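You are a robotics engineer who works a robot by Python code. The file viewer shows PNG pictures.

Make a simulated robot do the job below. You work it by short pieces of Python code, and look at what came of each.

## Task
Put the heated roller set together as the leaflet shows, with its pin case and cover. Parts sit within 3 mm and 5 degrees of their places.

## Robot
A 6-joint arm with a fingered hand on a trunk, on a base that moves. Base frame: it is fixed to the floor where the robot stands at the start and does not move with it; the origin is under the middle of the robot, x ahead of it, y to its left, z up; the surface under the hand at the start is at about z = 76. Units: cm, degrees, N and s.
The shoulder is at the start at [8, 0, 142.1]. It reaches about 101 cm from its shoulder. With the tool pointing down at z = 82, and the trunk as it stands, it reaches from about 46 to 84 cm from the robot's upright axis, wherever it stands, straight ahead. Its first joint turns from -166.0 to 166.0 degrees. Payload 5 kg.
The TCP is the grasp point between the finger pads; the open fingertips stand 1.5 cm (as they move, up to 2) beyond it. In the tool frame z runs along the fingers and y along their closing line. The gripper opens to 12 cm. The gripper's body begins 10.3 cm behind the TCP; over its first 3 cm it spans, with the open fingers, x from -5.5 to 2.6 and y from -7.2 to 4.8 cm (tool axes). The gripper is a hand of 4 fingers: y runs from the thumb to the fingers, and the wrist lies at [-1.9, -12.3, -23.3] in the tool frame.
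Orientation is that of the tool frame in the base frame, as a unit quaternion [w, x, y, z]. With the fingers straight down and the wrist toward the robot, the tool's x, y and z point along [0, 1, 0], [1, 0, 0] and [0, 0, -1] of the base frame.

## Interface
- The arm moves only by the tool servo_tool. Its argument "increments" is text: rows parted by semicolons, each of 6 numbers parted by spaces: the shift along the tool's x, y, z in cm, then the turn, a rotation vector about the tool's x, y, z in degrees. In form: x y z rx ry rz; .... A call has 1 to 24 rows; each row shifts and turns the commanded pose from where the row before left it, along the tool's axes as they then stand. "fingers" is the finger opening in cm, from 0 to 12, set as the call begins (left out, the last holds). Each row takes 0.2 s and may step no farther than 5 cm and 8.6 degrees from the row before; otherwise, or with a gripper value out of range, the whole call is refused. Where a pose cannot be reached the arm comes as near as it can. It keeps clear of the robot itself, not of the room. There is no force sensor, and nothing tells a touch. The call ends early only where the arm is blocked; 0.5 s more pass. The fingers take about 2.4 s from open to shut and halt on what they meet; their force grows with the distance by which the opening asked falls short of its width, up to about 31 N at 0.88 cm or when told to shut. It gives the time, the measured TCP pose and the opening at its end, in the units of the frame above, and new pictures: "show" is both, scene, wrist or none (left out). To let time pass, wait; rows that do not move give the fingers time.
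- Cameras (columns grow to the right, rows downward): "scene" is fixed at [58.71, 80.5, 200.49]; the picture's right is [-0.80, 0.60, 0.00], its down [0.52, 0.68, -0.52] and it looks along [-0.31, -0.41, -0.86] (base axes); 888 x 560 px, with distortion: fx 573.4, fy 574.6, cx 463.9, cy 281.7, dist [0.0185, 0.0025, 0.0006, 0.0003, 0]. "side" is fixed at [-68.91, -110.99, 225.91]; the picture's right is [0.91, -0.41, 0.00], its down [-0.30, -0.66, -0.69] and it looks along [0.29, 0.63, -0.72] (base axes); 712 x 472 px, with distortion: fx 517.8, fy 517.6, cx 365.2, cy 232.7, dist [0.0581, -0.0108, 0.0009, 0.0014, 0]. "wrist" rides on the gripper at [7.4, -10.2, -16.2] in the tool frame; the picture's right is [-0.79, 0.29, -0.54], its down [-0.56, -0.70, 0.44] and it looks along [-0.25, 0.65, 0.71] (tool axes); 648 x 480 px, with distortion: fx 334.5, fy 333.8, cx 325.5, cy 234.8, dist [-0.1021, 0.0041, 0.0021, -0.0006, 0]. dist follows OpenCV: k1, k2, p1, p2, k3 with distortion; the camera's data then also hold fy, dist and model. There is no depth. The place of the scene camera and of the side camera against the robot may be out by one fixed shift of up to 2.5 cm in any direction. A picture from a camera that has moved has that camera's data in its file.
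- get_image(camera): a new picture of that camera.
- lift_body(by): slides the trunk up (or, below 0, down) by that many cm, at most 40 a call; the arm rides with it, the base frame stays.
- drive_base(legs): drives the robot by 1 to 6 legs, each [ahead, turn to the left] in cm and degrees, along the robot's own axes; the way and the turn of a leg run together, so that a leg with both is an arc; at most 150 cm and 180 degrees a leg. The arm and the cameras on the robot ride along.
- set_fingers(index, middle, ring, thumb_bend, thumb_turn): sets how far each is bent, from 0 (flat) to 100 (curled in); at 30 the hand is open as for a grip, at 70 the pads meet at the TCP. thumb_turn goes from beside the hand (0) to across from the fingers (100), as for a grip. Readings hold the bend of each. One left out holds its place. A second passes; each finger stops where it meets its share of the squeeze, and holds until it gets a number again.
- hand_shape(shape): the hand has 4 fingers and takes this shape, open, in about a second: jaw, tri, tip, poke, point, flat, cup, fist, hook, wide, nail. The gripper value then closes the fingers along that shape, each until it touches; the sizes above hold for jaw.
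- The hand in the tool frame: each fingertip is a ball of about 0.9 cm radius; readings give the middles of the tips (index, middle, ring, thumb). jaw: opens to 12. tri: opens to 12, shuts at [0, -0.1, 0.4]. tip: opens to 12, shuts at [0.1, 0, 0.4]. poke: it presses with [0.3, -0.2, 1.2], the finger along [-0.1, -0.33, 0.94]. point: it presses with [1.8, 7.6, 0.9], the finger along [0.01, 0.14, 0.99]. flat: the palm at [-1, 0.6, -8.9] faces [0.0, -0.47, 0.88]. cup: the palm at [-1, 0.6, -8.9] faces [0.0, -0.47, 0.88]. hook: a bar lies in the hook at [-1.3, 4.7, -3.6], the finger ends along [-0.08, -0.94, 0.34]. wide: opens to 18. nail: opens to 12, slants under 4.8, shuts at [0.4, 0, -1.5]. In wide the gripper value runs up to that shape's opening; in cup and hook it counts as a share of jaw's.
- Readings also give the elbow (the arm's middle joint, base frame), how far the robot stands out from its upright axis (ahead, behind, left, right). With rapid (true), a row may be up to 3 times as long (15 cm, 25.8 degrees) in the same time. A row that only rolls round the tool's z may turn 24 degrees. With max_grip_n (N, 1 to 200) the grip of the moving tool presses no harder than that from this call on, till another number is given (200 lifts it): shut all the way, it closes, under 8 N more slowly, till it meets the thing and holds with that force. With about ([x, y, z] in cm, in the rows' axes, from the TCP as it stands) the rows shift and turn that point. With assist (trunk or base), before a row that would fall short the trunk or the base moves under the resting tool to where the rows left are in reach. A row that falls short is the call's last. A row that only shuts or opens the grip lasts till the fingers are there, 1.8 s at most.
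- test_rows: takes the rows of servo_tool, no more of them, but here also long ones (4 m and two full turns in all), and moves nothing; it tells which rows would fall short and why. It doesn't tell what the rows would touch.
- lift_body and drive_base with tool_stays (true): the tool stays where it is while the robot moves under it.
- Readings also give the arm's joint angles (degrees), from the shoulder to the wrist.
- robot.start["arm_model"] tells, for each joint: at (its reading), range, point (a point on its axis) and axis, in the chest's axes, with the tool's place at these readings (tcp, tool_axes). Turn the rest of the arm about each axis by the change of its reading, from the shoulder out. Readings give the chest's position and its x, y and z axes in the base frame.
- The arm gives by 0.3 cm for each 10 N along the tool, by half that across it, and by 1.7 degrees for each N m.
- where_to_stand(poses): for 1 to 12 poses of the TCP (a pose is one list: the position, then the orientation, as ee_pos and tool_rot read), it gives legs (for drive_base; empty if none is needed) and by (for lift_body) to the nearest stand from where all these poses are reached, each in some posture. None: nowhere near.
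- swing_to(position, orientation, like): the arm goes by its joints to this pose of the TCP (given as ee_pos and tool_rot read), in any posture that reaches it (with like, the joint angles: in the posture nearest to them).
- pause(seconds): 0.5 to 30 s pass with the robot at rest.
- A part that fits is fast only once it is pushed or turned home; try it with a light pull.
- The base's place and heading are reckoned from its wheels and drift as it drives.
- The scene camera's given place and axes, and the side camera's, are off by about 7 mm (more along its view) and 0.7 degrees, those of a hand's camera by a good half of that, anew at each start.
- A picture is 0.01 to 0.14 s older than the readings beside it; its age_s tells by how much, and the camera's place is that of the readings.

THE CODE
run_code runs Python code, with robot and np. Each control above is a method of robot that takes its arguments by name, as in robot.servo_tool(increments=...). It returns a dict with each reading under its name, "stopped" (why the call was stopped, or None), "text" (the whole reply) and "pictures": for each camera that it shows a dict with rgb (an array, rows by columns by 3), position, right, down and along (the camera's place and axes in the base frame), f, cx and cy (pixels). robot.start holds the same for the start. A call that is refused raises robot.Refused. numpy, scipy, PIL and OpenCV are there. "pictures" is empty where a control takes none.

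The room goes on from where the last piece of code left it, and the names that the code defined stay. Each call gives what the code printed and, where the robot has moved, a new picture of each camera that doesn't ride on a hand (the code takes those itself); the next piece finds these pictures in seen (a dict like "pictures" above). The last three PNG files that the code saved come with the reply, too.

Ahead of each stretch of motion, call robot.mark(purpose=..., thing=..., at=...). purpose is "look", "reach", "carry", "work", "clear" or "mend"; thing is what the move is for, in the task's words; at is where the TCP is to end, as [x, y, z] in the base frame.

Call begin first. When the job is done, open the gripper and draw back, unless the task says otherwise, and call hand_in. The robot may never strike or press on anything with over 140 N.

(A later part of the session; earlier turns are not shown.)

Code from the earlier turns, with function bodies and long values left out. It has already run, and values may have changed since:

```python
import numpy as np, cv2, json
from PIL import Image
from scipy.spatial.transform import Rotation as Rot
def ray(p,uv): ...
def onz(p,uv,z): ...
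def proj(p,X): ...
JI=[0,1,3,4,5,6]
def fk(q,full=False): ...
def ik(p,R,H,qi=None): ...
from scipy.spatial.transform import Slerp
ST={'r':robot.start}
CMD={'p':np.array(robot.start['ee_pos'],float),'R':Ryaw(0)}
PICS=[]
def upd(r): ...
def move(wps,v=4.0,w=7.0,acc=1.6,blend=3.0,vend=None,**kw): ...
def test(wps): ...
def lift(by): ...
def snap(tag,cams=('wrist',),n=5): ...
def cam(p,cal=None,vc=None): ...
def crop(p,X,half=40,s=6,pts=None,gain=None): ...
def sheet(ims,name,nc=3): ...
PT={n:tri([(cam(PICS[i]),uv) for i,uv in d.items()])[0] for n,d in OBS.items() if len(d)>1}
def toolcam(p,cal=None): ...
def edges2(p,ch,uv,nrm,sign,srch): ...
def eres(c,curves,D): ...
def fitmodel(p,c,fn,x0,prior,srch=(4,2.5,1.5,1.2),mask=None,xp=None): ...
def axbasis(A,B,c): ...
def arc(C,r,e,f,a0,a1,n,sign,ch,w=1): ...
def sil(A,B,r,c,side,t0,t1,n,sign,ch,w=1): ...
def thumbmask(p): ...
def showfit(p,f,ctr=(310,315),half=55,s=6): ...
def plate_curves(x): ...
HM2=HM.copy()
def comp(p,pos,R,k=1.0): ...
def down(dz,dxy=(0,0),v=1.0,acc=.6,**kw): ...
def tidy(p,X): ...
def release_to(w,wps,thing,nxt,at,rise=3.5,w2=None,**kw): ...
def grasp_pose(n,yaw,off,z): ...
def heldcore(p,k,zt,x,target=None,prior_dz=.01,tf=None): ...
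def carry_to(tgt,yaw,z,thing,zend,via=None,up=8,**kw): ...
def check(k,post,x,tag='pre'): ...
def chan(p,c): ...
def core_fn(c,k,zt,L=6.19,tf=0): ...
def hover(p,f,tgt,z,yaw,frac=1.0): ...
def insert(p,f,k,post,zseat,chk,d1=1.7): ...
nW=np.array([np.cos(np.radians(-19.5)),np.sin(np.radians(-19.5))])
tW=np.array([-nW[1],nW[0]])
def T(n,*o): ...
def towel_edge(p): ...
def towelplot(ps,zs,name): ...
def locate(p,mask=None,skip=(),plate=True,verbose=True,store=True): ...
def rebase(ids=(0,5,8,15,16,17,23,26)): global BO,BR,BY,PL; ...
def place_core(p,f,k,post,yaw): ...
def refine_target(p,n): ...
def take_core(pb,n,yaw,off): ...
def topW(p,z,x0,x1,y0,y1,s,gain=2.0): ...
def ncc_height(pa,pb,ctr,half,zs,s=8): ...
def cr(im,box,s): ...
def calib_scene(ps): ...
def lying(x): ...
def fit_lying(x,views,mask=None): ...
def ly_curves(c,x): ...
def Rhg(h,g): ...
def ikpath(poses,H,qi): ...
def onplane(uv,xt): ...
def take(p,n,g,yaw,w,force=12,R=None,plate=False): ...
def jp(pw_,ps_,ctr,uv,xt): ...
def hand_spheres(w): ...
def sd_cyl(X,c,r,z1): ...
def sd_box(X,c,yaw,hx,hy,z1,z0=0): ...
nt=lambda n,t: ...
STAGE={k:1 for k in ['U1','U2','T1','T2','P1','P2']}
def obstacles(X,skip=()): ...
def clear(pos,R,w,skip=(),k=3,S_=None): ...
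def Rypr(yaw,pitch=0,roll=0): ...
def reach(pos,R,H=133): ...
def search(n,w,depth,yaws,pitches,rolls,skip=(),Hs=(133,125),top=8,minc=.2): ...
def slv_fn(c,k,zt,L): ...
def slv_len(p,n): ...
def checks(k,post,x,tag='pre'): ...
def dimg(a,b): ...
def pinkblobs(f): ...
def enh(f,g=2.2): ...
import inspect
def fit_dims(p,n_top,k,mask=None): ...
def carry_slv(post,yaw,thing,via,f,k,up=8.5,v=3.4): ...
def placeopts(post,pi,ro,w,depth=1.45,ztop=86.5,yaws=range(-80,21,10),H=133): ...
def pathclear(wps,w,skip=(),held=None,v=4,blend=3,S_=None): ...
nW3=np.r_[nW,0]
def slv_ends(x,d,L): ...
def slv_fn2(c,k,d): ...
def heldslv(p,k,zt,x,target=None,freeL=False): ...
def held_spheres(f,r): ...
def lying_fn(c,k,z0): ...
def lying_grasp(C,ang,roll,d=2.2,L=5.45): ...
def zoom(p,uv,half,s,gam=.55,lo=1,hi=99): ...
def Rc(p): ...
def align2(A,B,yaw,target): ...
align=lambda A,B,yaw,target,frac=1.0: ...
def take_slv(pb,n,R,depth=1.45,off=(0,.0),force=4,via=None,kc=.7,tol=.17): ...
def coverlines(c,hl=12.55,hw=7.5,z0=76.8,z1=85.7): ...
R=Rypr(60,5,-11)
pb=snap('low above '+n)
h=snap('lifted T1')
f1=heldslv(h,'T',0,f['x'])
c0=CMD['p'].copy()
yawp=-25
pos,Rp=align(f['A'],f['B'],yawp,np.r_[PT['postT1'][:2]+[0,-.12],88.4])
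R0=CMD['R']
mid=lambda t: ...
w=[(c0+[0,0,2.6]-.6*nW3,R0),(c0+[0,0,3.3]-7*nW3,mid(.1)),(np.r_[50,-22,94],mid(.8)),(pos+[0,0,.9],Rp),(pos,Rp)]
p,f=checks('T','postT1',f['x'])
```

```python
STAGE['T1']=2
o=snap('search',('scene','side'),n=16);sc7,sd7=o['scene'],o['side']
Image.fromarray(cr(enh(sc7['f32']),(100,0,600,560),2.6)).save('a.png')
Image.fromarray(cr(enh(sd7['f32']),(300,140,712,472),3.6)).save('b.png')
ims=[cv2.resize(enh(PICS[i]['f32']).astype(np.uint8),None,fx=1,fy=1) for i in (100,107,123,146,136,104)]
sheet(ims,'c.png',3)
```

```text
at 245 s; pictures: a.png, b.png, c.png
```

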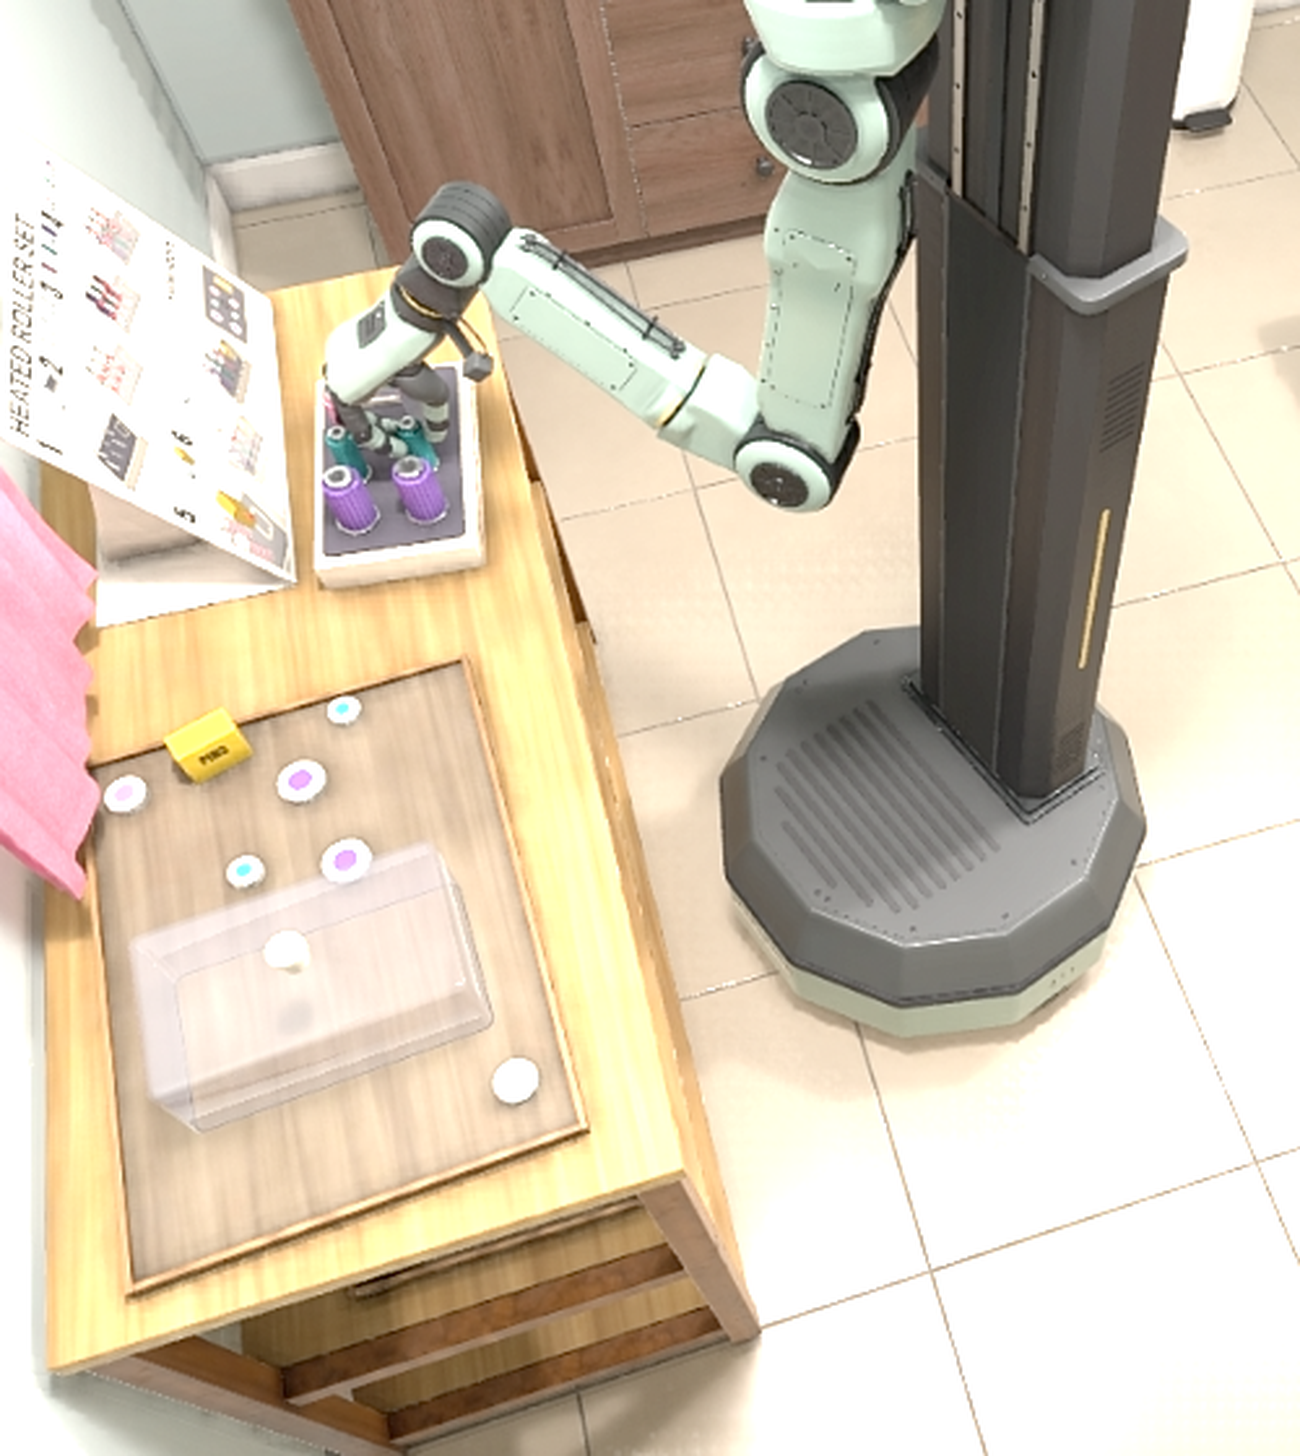

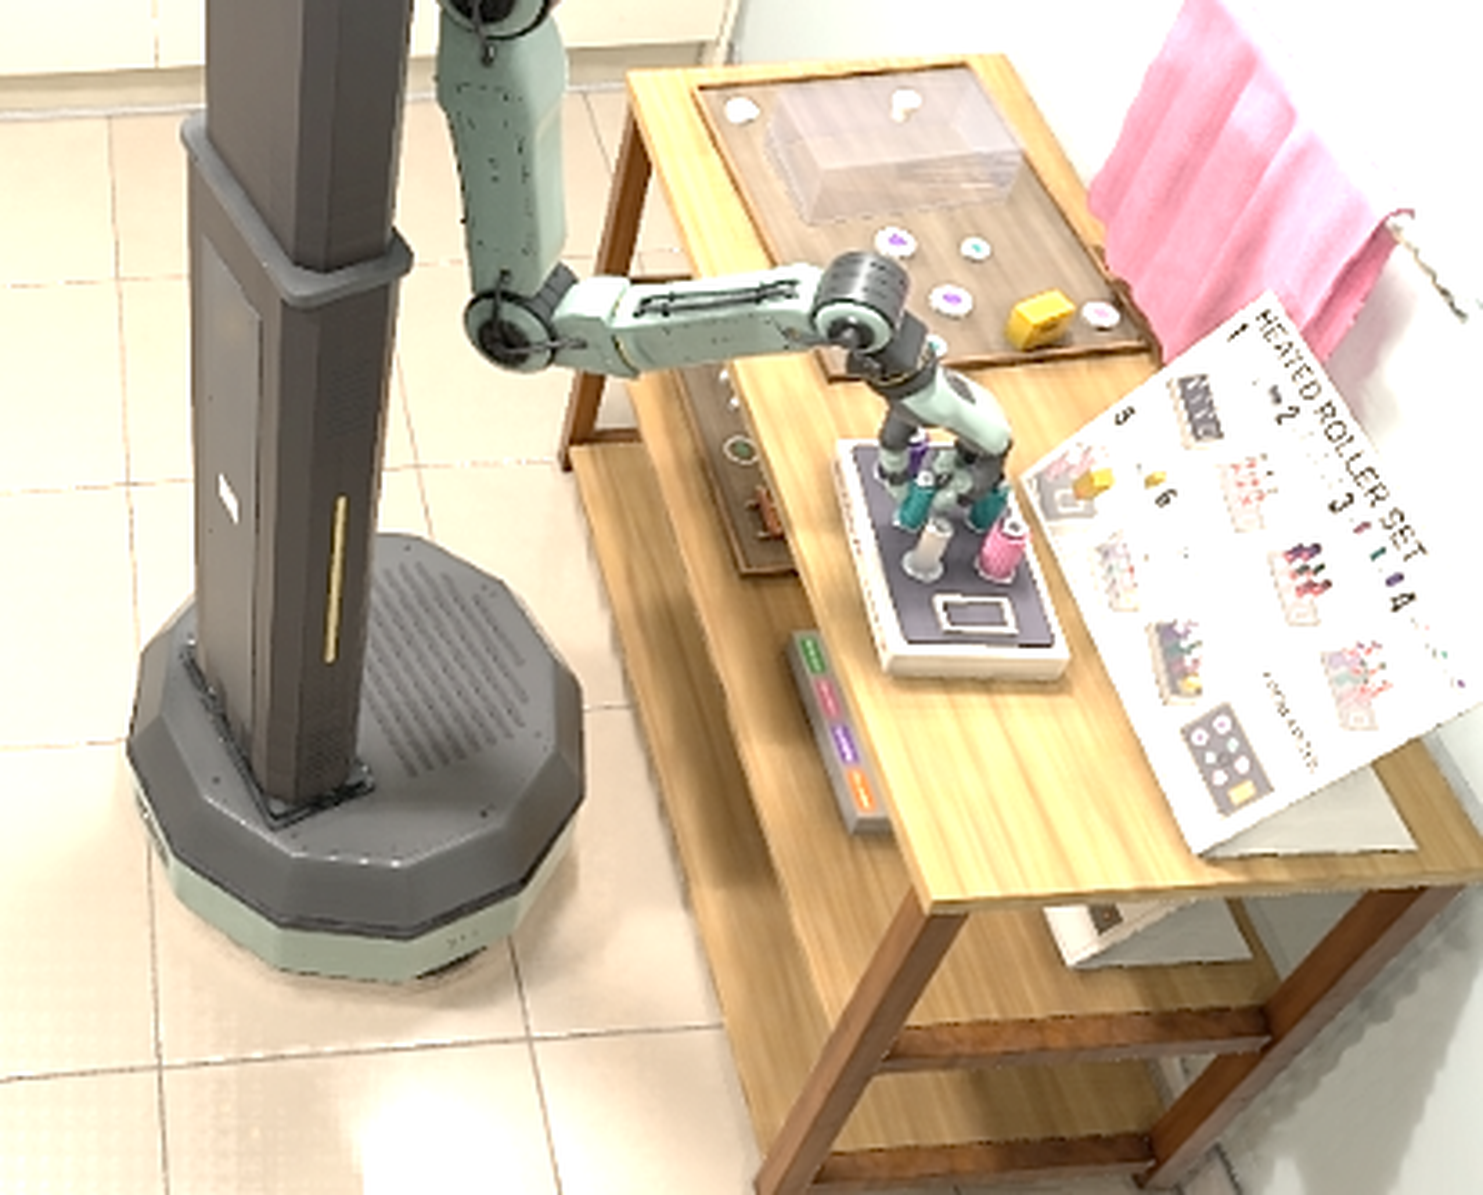

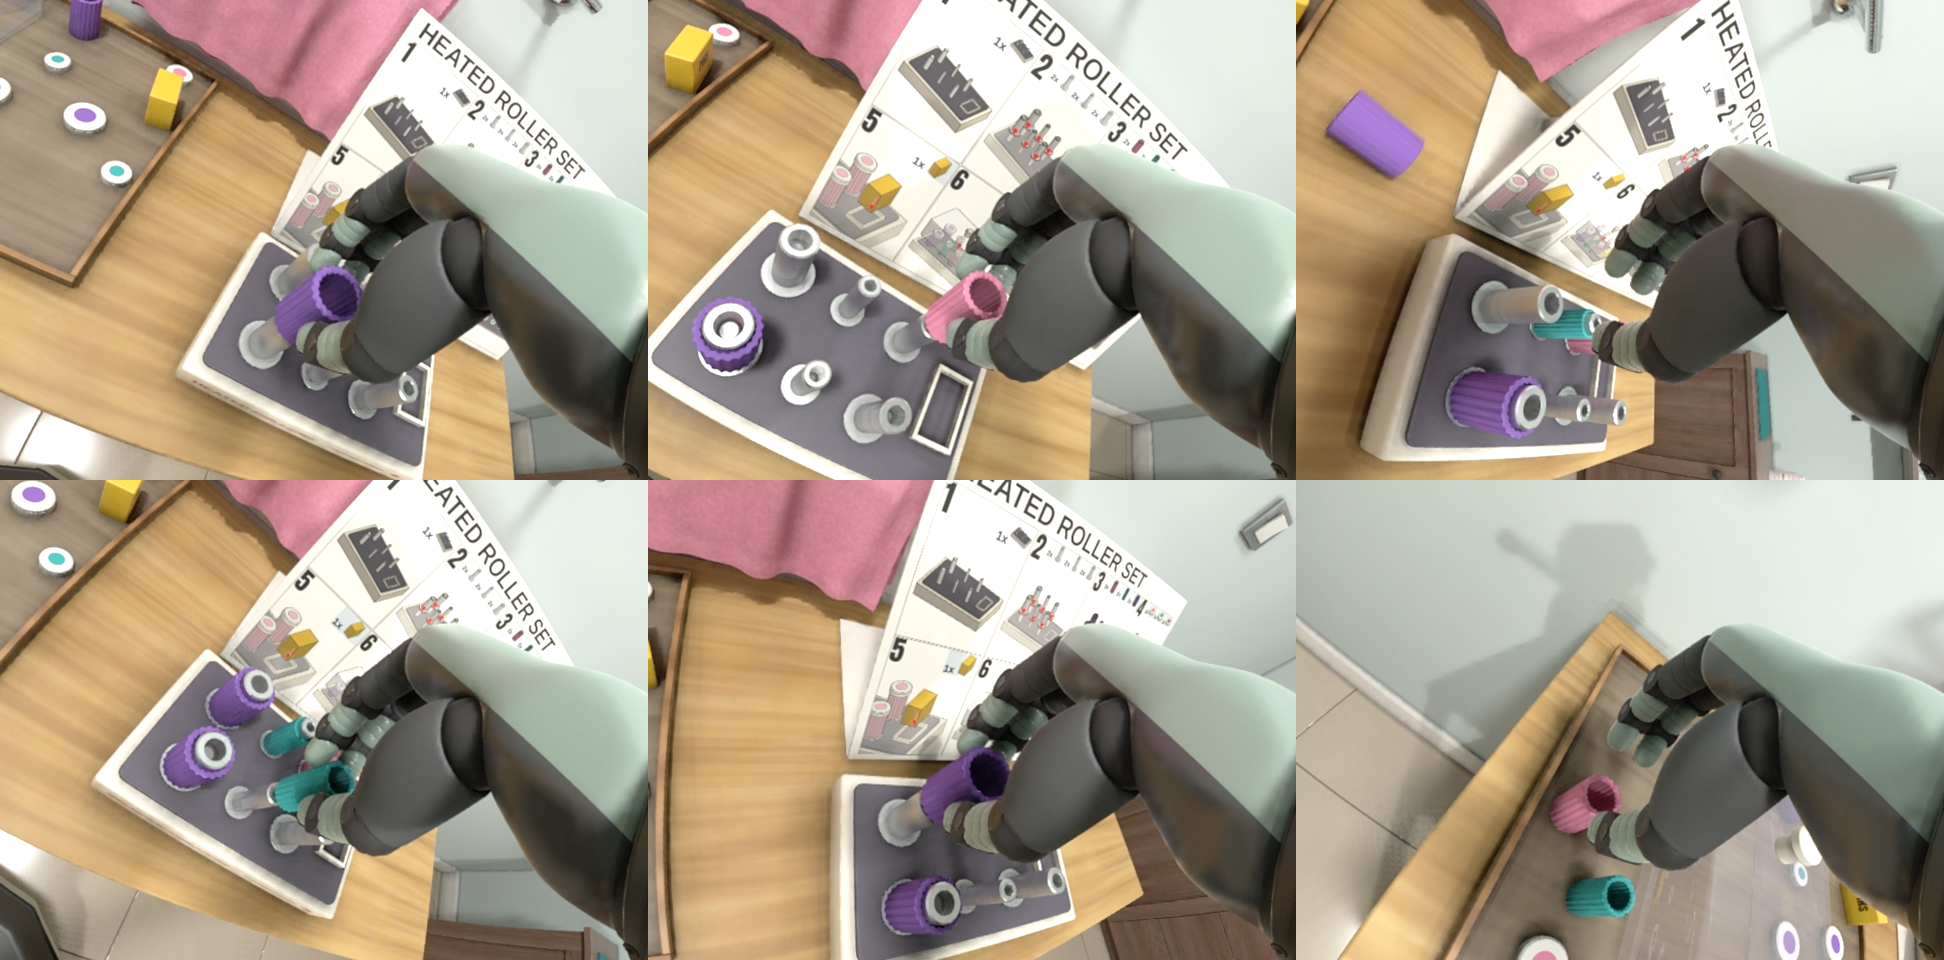

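```python
cs=cam(sc7);cd=cam(sd7)
def NT(X): X=np.atleast_2d(X);return np.c_[X[:,:2]@nW,X[:,:2]@tW].round(1).tolist()
print('table corners',NT([onz(cs,np.array(u,float),76.15)[0] for u in((283,98),(363,453),(119,528))]),NT([onz(cd,np.array(u,float),76.15)[0] for u in((558,391),(474,160))]))
print('floor pts scene',NT([onz(cs,np.array(u,float),0)[0] for u in((191,82),(255,103),(300,108),(395,88),(391,515),(329,247))]))
print('floor pts side',NT([onz(cd,np.array(u,float),0)[0] for u in((456,270),(617,470))]))
def floorview(p,c,z=1.5,n0=-80,n1=100,t0=-150,t1=110,s=4):
    nn,tt=np.meshgrid(np.linspace(n1,n0,(n1-n0)*s),np.linspace(t1,t0,(t1-t0)*s),indexing='ij')
    X=np.c_[np.outer(nn.ravel(),nW)+np.outer(tt.ravel(),tW),np.full(nn.size,z)]
    ok=((X-c['position'])@c['along']>.45*np.linalg.norm(X-c['position'],axis=1))
    uv=proj(c,X).astype(np.float32);uv[~ok]=-9
    im=cv2.remap(p['f32'],uv[:,0].reshape(nn.shape),uv[:,1].reshape(nn.shape),cv2.INTER_LINEAR)
    im=enh(im,1.4).astype(np.uint8)
    for v in range(-80,101,20): cv2.putText(im,str(v),(2,(n1-v)*s+4),0,.4,(255,0,0))
    for v in range(-140,101,20): cv2.putText(im,str(v),((t1-v)*s-8,12),0,.4,(255,0,0))
    cv2.rectangle(im,((t1-53)*s,(n1-88)*s),((t1+55)*s,int((n1-39.5)*s)),(0,255,0),1);cv2.circle(im,(t1*s,n1*s),28*s,(0,255,0),1)
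    return im
sheet([floorview(sc7,cs),floorview(sd7,cd)],'a.png',1)
```

```text
table corners [[38.5, -56.2], [39.2, 57.5], [87.6, 56.9]] [[37.5, -56.2], [38.5, 58.2]]
floor pts scene [[86.1, -174.5], [57.4, -149.8], [36.8, -139.9], [-11.5, -140.2], [40.4, 56.9], [39.3, -53.4]]
floor pts side [[39.3, 55.5], [82.6, -55.3]]
at 245 s; pictures: a.png
```

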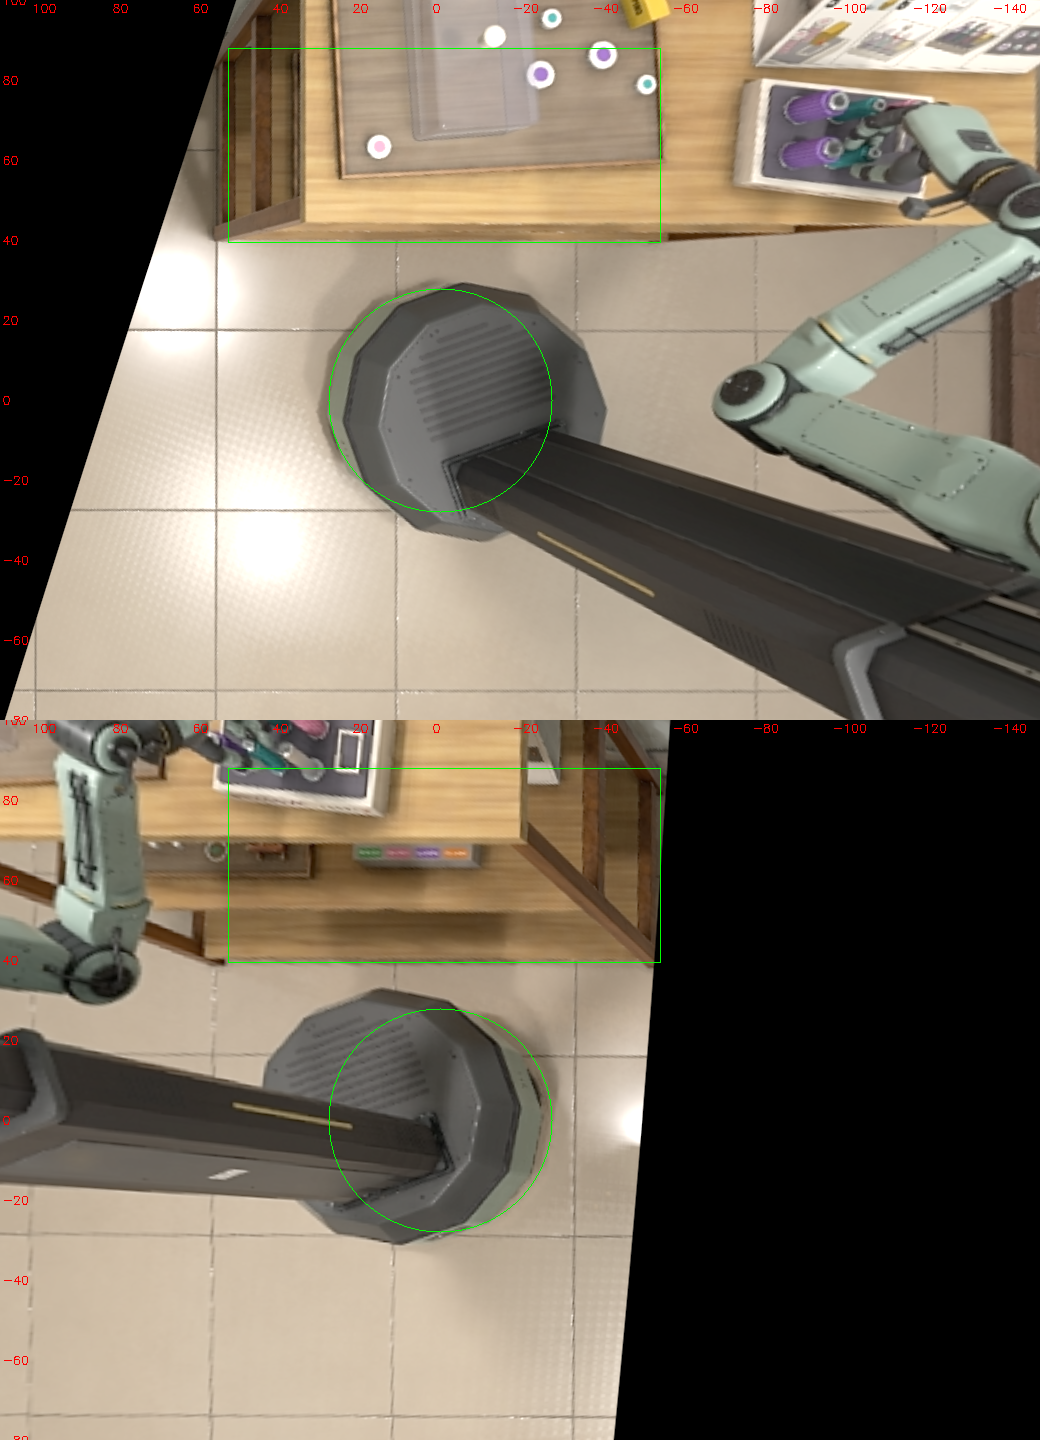

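```python
tc=toolcam(PICS[146]);print({k:np.round(tc[k],2) for k in('position','right','down','along')},HM2.mean())
def camat(pos,R):
    c=dict(tc);c['position']=pos+R@tc['position']
    for k in('right','down','along'): c[k]=R@tc[k]
    return c
def seen_from(pos,R,X):
    c=camat(pos,R);v=X-c['position'];ok=v@c['along']>.55*np.linalg.norm(v,axis=1);uv=proj(c,X)
    ok&=(uv[:,0]>3)&(uv[:,0]<644)&(uv[:,1]>3)&(uv[:,1]<476);ii=np.clip(uv.round().astype(int),0,[647,479]);ok&=HM2[ii[:,1],ii[:,0]]==0
    for zz in (76.1,74,45,8):
        s_=(zz-c['position'][2])/v[:,2];Y=c['position']+v*s_[:,None];nn,tt=Y[:,:2]@nW,Y[:,:2]@tW
        ok&=~((s_>0)&(s_<1)&(nn>39)&(nn<88)&(tt>-56.5)&(tt<57.5))
    return ok
nn,tt=np.meshgrid(np.arange(30,88,3.),np.arange(-138,-56,3.));XF=np.c_[np.outer(nn.ravel(),nW)+np.outer(tt.ravel(),tW),np.full(nn.size,1.5)]
res=[]
for n_ in (25,32,40,48):
  for t_ in (-60,-66,-72):
    for yaw in (-110,-90,-70,-50):
      for pi in (0,10,20):
        for ro in (-15,0,15):
          pos=np.r_[nt(n_,t_),95];R=Rypr(yaw,pi,ro);res.append((seen_from(pos,R,XF).mean().round(2),n_,t_,yaw,pi,ro,pos,R))
res.sort(key=lambda r:-r[0]+.001*abs(r[3]+25)+.001*abs(r[2])+.001*abs(r[4])+.001*abs(r[5]));k=0
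for r_ in res[:40]:
    rr=reach(r_[6],r_[7],133)
    if rr!='--': print(r_[:6],r_[6],rr);k+=1
    if k>10: break
```

```text
{'position': array([  7.72, -10.7 , -16.6 ]), 'right': array([-0.79,  0.29, -0.54]), 'down': array([-0.56, -0.7 ,  0.44]), 'along': array([-0.25,  0.65,  0.71])} 0.2572434413580247
(np.float64(0.98), 25, -72, -50, 0, -15) [ -0.47 -76.22  95.  ] el65 w-78
(np.float64(0.99), 25, -72, -50, 10, -15) [ -0.47 -76.22  95.  ] el58 w-82
(np.float64(0.98), 32, -72, -50, 0, -15) [  6.13 -78.55  95.  ] el60 w-74
(np.float64(0.99), 25, -72, -50, 20, -15) [ -0.47 -76.22  95.  ] el46 w-83
(np.float64(0.98), 32, -72, -50, 10, -15) [  6.13 -78.55  95.  ] el51 w-77
(np.float64(1.0), 40, -72, -70, 10, -15) [ 13.67 -81.22  95.  ] el34 w-68
(np.float64(0.97), 40, -72, -50, 0, -15) [ 13.67 -81.22  95.  ] el51 w-68
(np.float64(1.0), 25, -72, -90, 10, 0) [ -0.47 -76.22  95.  ] el53 w-82
(np.float64(1.0), 32, -72, -90, 10, 0) [  6.13 -78.55  95.  ] el46 w-77
(np.float64(1.0), 25, -66, -90, 20, 0) [  1.53 -70.56  95.  ] el60 w-96
(np.float64(0.99), 25, -72, -70, 10, -15) [ -0.47 -76.22  95.  ] el59 w-80
at 245 s; pictures: none, as the robot has not moved
```

```python
pos=np.r_[nt(28,-68),93];R=Rypr(-78,10,-5);print(seen_from(pos,R,XF).mean(),reach(pos,R,133))
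w=[(CMD['p']+[0,0,7],CMD['R']),(pos,R)]
pathclear(w,3.2,['postT1'],blend=3.5);test(w)
robot.mark(purpose='clear',thing='teal sleeve',at=tidy(0,CMD['p']+[0,0,7]))
r=upd(robot.servo_tool(increments='0 0 0 0 0 0',fingers=3.1));q=snap('released T1')
robot.mark(purpose='mend',thing='lost pink sleeve',at=tidy(0,pos))
move(w,v=4.5,blend=3.5)
lk=snap('look floor right',n=10);print(pinkblobs(lk['f32']))
Image.fromarray(cr(enh(lk['f32'],1.6),(0,0,648,480),2.4)).save('a.png')
```

```text
0.9964285714285714 el64 w-85
[((1.26, 0.0), 'postT2'), ((2.83, 0.0), 'postU1'), ((2.89, 0.0), 'postP1'), ((2.93, 0.0), 'postU2'), ((3.56, 0.03), 'postP2')]
every row is in reach
fingertips at the last pose, as now bent (base frame): [[5.2, -74.4, 92.3], [2.9, -75.0, 92.5], [1.2, -74.0, 100.3], [3.4, -71.0, 93.2]]
t 249.5 pos [3.78, -73.1, 93.22] err [0.08 0.35 0.22] rot err [ 0.01 -0.25 -0.16] w 3.05 H 133.0 stop None q [95.0, 47.7, 0.0, 65.8, 3.4, -86.3, -17.4]
[]
at 249 s; pictures: scene, side, a.png
```

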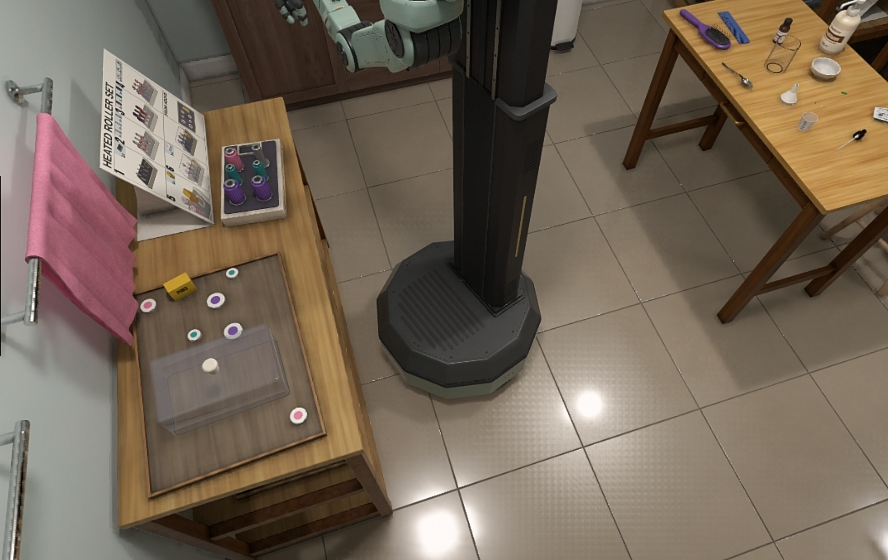

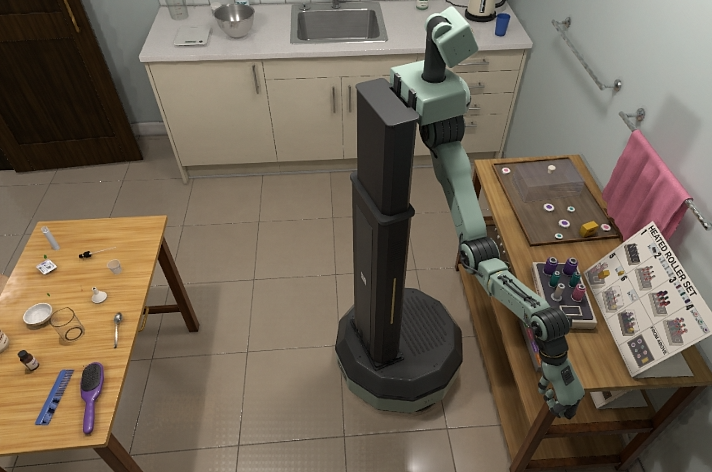

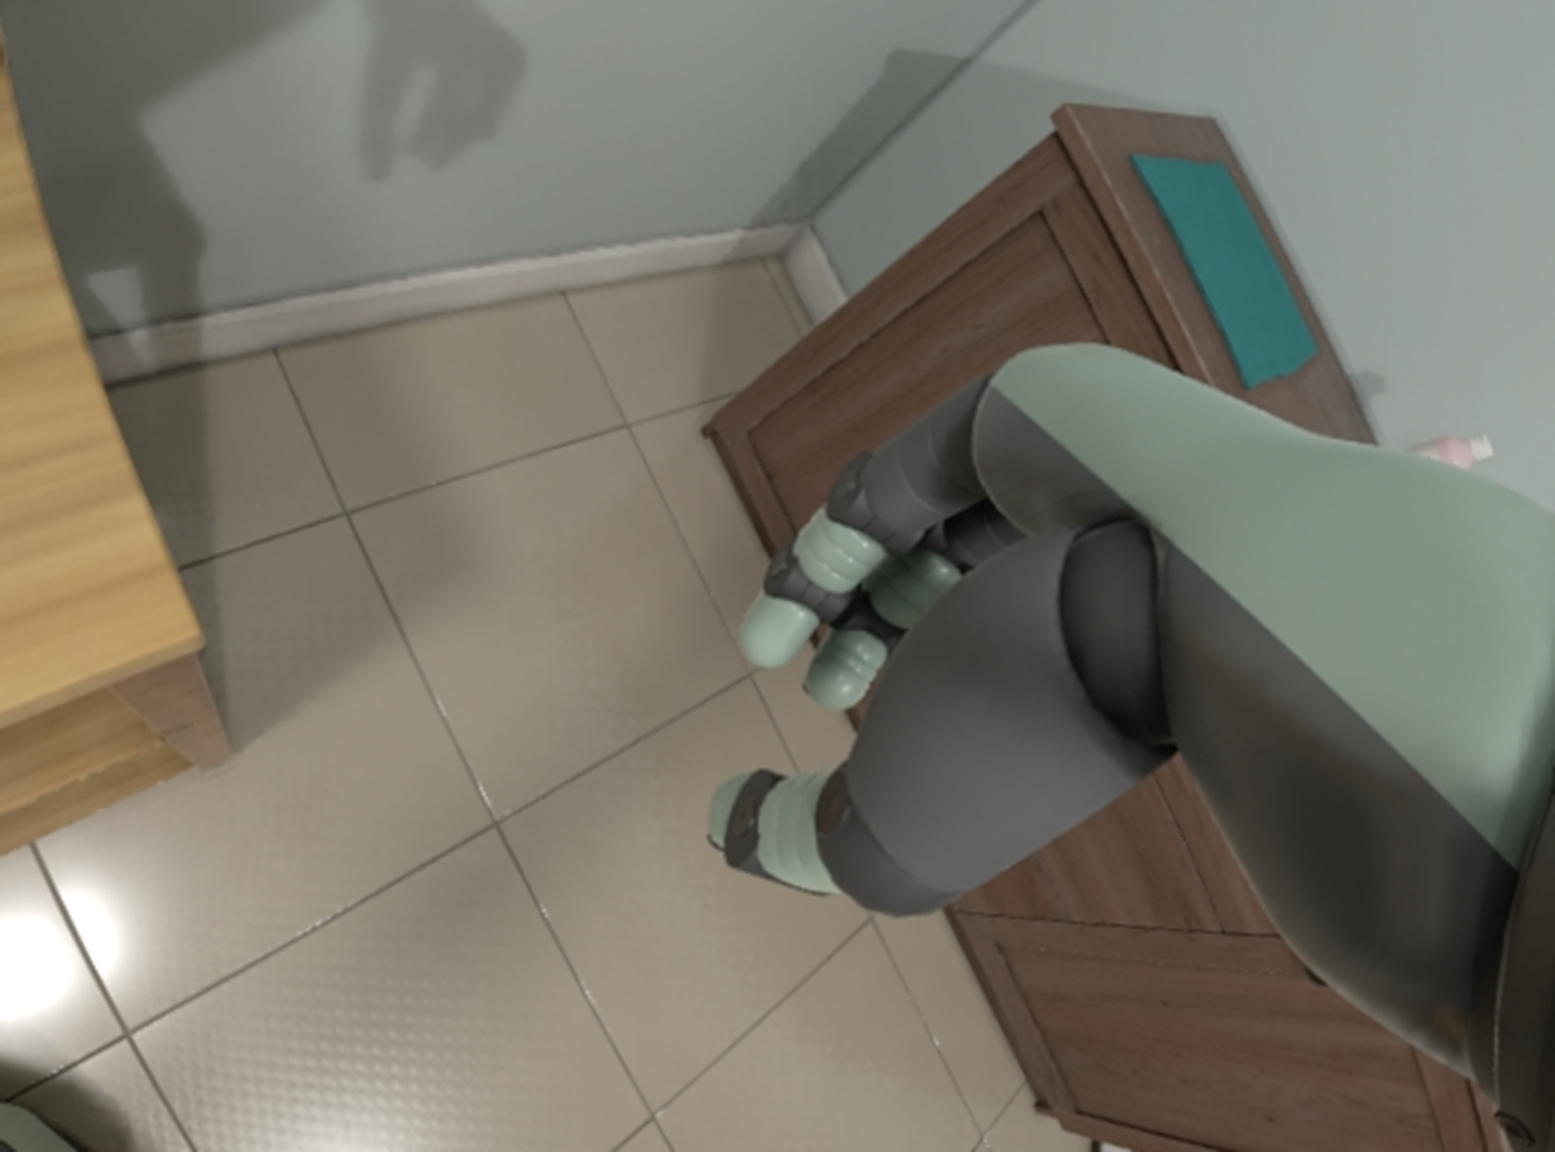

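```python
print({k:(v if k not in('pictures','text','arm_model') else '...') for k,v in robot.start.items()});print(robot.start['text'][:1500])
print(robot.start['arm_model']);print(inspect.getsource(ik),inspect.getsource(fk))
o=snap('search2',('scene','side'),n=12);sc8,sd8=o['scene'],o['side']
def on_n(c,uv,n_):
    d=ray(c,np.array(uv,float))[0] if np.ndim(ray(c,np.array(uv,float)))>1 else ray(c,np.array(uv,float));s_=(n_-c['position'][:2]@nW)/(d[:2]@nW);X=c['position']+s_*d;return (round(X[:2]@tW,1),round(X[2],1))
cd=cam(sd7);cl=cam(lk)
for uv in ((300+735/3.6,140+715/3.6),(300+835/3.6,140+1010/3.6),(300+640/3.6,140+700/3.6),(300+750/3.6,140+1130/3.6)): print(on_n(cd,uv,39.5))
for uv in ((0,850/2.4),(190/2.4,770/2.4),(160/2.4,742/2.4),(0,815/2.4),(205/2.4,770/2.4)): print(on_n(cl,uv,39.5))
```

```text
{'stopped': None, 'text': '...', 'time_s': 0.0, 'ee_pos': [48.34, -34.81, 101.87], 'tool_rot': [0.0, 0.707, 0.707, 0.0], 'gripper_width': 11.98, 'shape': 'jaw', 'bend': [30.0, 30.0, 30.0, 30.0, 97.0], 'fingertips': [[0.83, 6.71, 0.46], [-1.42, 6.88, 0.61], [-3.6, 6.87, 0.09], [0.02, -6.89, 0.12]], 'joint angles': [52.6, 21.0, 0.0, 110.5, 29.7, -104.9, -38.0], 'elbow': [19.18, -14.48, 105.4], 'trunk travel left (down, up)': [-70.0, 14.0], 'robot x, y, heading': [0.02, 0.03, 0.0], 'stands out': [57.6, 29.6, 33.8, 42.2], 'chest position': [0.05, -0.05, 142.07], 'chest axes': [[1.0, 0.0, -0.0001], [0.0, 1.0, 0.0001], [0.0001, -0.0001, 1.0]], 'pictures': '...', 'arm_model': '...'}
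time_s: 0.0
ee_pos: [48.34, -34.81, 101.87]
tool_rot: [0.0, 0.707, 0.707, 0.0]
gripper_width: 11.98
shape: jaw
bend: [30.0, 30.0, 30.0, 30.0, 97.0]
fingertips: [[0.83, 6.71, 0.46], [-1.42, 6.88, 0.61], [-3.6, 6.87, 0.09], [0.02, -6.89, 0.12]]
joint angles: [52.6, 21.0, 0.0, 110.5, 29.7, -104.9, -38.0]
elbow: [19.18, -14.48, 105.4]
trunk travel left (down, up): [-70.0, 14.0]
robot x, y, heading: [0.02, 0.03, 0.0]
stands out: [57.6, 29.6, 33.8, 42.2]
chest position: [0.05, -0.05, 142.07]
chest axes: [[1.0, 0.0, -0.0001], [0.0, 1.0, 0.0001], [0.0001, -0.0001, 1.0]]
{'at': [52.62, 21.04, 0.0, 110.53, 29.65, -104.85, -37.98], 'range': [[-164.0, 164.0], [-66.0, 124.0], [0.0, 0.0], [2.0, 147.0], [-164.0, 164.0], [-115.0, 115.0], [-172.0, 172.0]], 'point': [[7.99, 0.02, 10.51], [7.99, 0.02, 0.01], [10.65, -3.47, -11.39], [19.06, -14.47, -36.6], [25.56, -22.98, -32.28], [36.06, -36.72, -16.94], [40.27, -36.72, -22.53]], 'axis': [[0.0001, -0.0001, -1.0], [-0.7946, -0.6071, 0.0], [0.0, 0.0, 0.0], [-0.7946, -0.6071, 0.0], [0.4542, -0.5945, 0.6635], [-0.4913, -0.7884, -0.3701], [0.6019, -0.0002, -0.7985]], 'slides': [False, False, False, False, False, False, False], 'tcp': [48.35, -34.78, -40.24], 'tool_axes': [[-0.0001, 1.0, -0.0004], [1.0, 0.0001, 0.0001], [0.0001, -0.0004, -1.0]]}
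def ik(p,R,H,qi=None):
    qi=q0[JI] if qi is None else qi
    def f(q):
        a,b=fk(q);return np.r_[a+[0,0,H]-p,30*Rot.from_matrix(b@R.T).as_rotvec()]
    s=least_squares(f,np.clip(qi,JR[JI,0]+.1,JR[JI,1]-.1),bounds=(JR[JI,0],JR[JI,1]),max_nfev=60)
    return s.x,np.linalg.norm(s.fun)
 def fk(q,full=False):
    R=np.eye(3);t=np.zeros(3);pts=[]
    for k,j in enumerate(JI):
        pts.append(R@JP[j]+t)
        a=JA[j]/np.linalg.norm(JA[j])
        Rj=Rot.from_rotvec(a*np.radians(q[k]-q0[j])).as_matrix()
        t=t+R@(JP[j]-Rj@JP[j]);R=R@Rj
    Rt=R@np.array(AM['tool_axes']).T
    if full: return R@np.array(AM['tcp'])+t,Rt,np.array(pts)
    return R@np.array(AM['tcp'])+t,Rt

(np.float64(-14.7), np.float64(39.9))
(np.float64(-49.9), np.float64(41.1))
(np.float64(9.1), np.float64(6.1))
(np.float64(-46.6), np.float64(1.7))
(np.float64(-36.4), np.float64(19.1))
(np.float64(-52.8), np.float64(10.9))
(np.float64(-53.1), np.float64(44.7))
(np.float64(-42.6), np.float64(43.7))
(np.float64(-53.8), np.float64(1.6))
at 249 s; pictures: none, as the robot has not moved
```

```python
def grid(z,n0=42,n1=86,t0=-52,t1=54,s=5):
    nn,tt=np.meshgrid(np.arange(n0,n1,s*1.),np.arange(t0,t1,s*1.));return np.c_[np.outer(nn.ravel(),nW)+np.outer(tt.ravel(),tW),np.full(nn.size,z)]
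GL,GM,GF=grid(15.5),grid(45.5),grid(2.5)
def seen_from(pos,R,X):
    c=camat(pos,R);v=X-c['position'];ok=v@c['along']>.55*np.linalg.norm(v,axis=1);uv=proj(c,X)
    ok&=(uv[:,0]>3)&(uv[:,0]<644)&(uv[:,1]>3)&(uv[:,1]<476);ii=np.clip(np.nan_to_num(uv).round().astype(int),0,[647,479]);ok&=HM2[ii[:,1],ii[:,0]]==0
    for zz in (76.1,74,43.5,41,13.5,11):
        s_=(zz-c['position'][2])/v[:,2];Y=c['position']+v*s_[:,None];nn,tt=Y[:,:2]@nW,Y[:,:2]@tW
        ok&=~((s_>0)&(s_<1)&(nn>39)&(nn<88)&(tt>-56.5)&(tt<57.5))
    return ok
SH=hand_spheres(3.2)
def roomclear(pos,R,pts=None,S_=SH):
    X=pos+S_[:,:3]@R.T;r_=S_[:,3]
    if pts is not None:
        seg=np.vstack([np.linspace(pts[1],pts[2],5),np.linspace(pts[2],pts[4],6)]);X=np.vstack([X,seg]);r_=np.r_[r_,np.full(11,6.5)]
    tb=sd_box(X,nt(63.5,.5),-19.5,24.6,57,76.2,0)-r_;bs=sd_cyl(X,np.zeros(3),29.6,24)-r_
    return round(tb.min(),1),round(bs.min(),1),round((X[:,2]-r_).min(),1)
rng=np.random.default_rng(0);res=[];qc=np.array(ST['r']['joint angles'])[JI]
for i in range(60000):
    q=np.array([rng.uniform(70,135),rng.uniform(10,70),rng.uniform(8,80),rng.uniform(-160,160),rng.uniform(-110,110),rng.uniform(-170,170)])
    a,R,pts=fk(q,True);v=R@np.array([.13,.455,.88])
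    if v[2]>.1 or v[2]<-.6 or v[:2]@(nW+.7*tW)<.9: continue
    cz=(a+R@tc['position'])[2];H=np.clip(52-cz,95,140);pos=a+[0,0,H]
    rc_=roomclear(pos,R,pts+[0,0,H])
    if min(rc_[:2])<4: continue
    H2=max(72,H-(cz+H-22));pos2=a+[0,0,H2];rc2=roomclear(pos2,R,pts+[0,0,H2])
    res.append((seen_from(pos,R,GL).mean()+.5*seen_from(pos,R,GM).mean()+seen_from(pos2,R,GF).mean()*(min(rc2)>3)-.001*np.abs(q-qc)[3:].sum(),q,H,H2,pos,R,rc_,rc2))
res.sort(key=lambda r:-r[0]);print(len(res))
for r_ in res[:10]: print(round(r_[0],2),r_[1].round(),round(r_[2]),round(r_[3]),r_[4].round(),r_[6],r_[7],seen_from(r_[4],r_[5],GL).mean().round(2),seen_from(r_[4],r_[5],GM).mean().round(2),seen_from(r_[4]-[0,0,r_[2]-r_[3]],r_[5],GF).mean().round(2))
```

```text
code122:6: RuntimeWarning: invalid value encountered in cast
  ok&=(uv[:,0]>3)&(uv[:,0]<644)&(uv[:,1]>3)&(uv[:,1]<476);ii=np.clip(np.nan_to_num(uv).round().astype(int),0,[647,479]);ok&=HM2[ii[:,1],ii[:,0]]==0
798
1.62 [ 118.   41.   23.   59. -106.  136.] 110 80 [  5. -55.  53.] (np.float64(13.6), np.float64(32.3), np.float64(50.2)) (np.float64(13.6), np.float64(15.0), np.float64(20.2)) 0.92 0.74 0.55
1.61 [ 124.   40.   28.   58. -106.  131.] 108 78 [ -1. -56.  52.] (np.float64(19.3), np.float64(31.2), np.float64(48.7)) (np.float64(19.3), np.float64(13.2), np.float64(18.7)) 0.97 0.39 0.67
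1.59 [ 129.   50.   13.   36. -107. -101.] 95 72 [-11. -41.  37.] (np.float64(30.0), np.float64(16.7), np.float64(35.4)) (np.float64(24.9), np.float64(11.4), np.float64(12.4)) 0.86 0.96 0.39
1.57 [ 114.   23.   42.   57. -106.  137.] 117 87 [ 12. -46.  52.] (np.float64(10.1), np.float64(28.3), np.float64(49.5)) (np.float64(10.1), np.float64(7.5), np.float64(19.5)) 0.96 0.56 0.56
1.54 [ 127.   45.   10. -135.  104.  -24.] 112 82 [ -4. -48.  49.] (np.float64(24.4), np.float64(27.9), np.float64(47.3)) (np.float64(24.4), np.float64(9.7), np.float64(17.3)) 0.96 0.49 0.67
1.49 [ 131.   38.   15. -138.  102.  151.] 99 72 [ -2. -37.  37.] (np.float64(25.4), np.float64(12.6), np.float64(32.4)) (np.float64(24.9), np.float64(3.5), np.float64(5.5)) 0.99 0.92 0.54
1.39 [ 113.   49.    9.   50. -102. -132.] 102 72 [  5. -49.  42.] (np.float64(13.9), np.float64(24.9), np.float64(39.7)) (np.float64(13.9), np.float64(13.4), np.float64(9.9)) 0.81 0.63 0.44
1.37 [134.  30.  11.  36. -90. -29.] 108 78 [  2. -28.  37.] (np.float64(24.6), np.float64(7.9), np.float64(31.9)) (np.float64(24.6), np.float64(-4.2), np.float64(1.9)) 0.99 0.84 0.59
1.36 [ 116.   34.   27.   30. -105.  -18.] 99 72 [  4. -37.  36.] (np.float64(19.0), np.float64(11.1), np.float64(31.3)) (np.float64(19.0), np.float64(3.7), np.float64(3.8)) 0.88 0.46 0.29
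1.31 [ 107.   24.   64.   61. -106.  162.] 104 74 [ 15. -55.  50.] (np.float64(4.6), np.float64(30.9), np.float64(47.2)) (np.float64(4.6), np.float64(6.1), np.float64(17.2)) 0.92 0.43 0.43
at 249 s; pictures: none, as the robot has not moved
```

```python
cs=cam(sc8)
print('legs',[onz(cs,np.array(u,float),0)[0].round() for u in((724,320),(628,166),(706,150),(812,295),(565,50))])
print('top',[onz(cs,np.array(u,float),75)[0].round() for u in((822,212),(664,12),(887,192))])
print('side',[onz(cd,np.array(u,float),0)[0].round() for u in((196,331),(184,181),(500,165),(145,160))])
Image.fromarray(cr(enh(sc8['f32'],1.7),(420,0,888,560),2.6)).save('a.png')
Image.fromarray(cr(enh(sd8['f32'],1.7),(0,100,480,472),3)).save('b.png')
print(pinkblobs(sc8['f32']),pinkblobs(sd8['f32']))
```

```text
legs [array([-86.,  59.,   0.]), array([-115.,  -20.,    0.]), array([-151.,   -5.,    0.]), array([-123.,   73.,    0.]), array([-148.,  -99.,    0.])]
top [array([-79.,  61.,  75.]), array([-112.,  -26.,   75.]), array([-99.,  68.,  75.])]
side [array([-86.,  59.,   0.]), array([-69., 180.,   0.]), array([132., 108.,   0.]), array([-89., 214.,   0.])]
[([680.0, 12.0], 3), ([686.0, 18.0], 4), ([690.0, 22.0], 3), ([695.0, 26.0], 5), ([698.0, 30.0], 2), ([704.0, 38.0], 7), ([710.0, 42.0], 2), ([729.0, 45.0], 8), ([712.0, 44.0], 2), ([720.0, 48.0], 2), ([80.0, 233.0], 15330), ([138.0, 117.0], 8), ([142.0, 120.0], 4), ([234.0, 159.0], 201), ([57.0, 297.0], 3), ([147.0, 305.0], 41), ([298.0, 415.0], 48)] [([644.0, 191.0], 5660), ([506.0, 170.0], 5), ([606.0, 227.0], 10), ([578.0, 293.0], 131), ([678.0, 286.0], 4), ([661.0, 294.0], 15), ([530.0, 334.0], 28), ([539.0, 350.0], 2), ([103.0, 377.0], 7), ([102.0, 384.0], 2), ([101.0, 388.0], 2), ([81.0, 396.0], 2), ([98.0, 394.0], 2), ([96.0, 398.0], 2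), ([94.0, 409.0], 15), ([85.0, 407.0], 3), ([84.0, 414.0], 2), ([83.0, 423.0], 7), ([93.0, 424.0], 4), ([85.0, 432.0], 7), ([90.0, 432.0], 2)]
at 249 s; pictures: a.png, b.png
```

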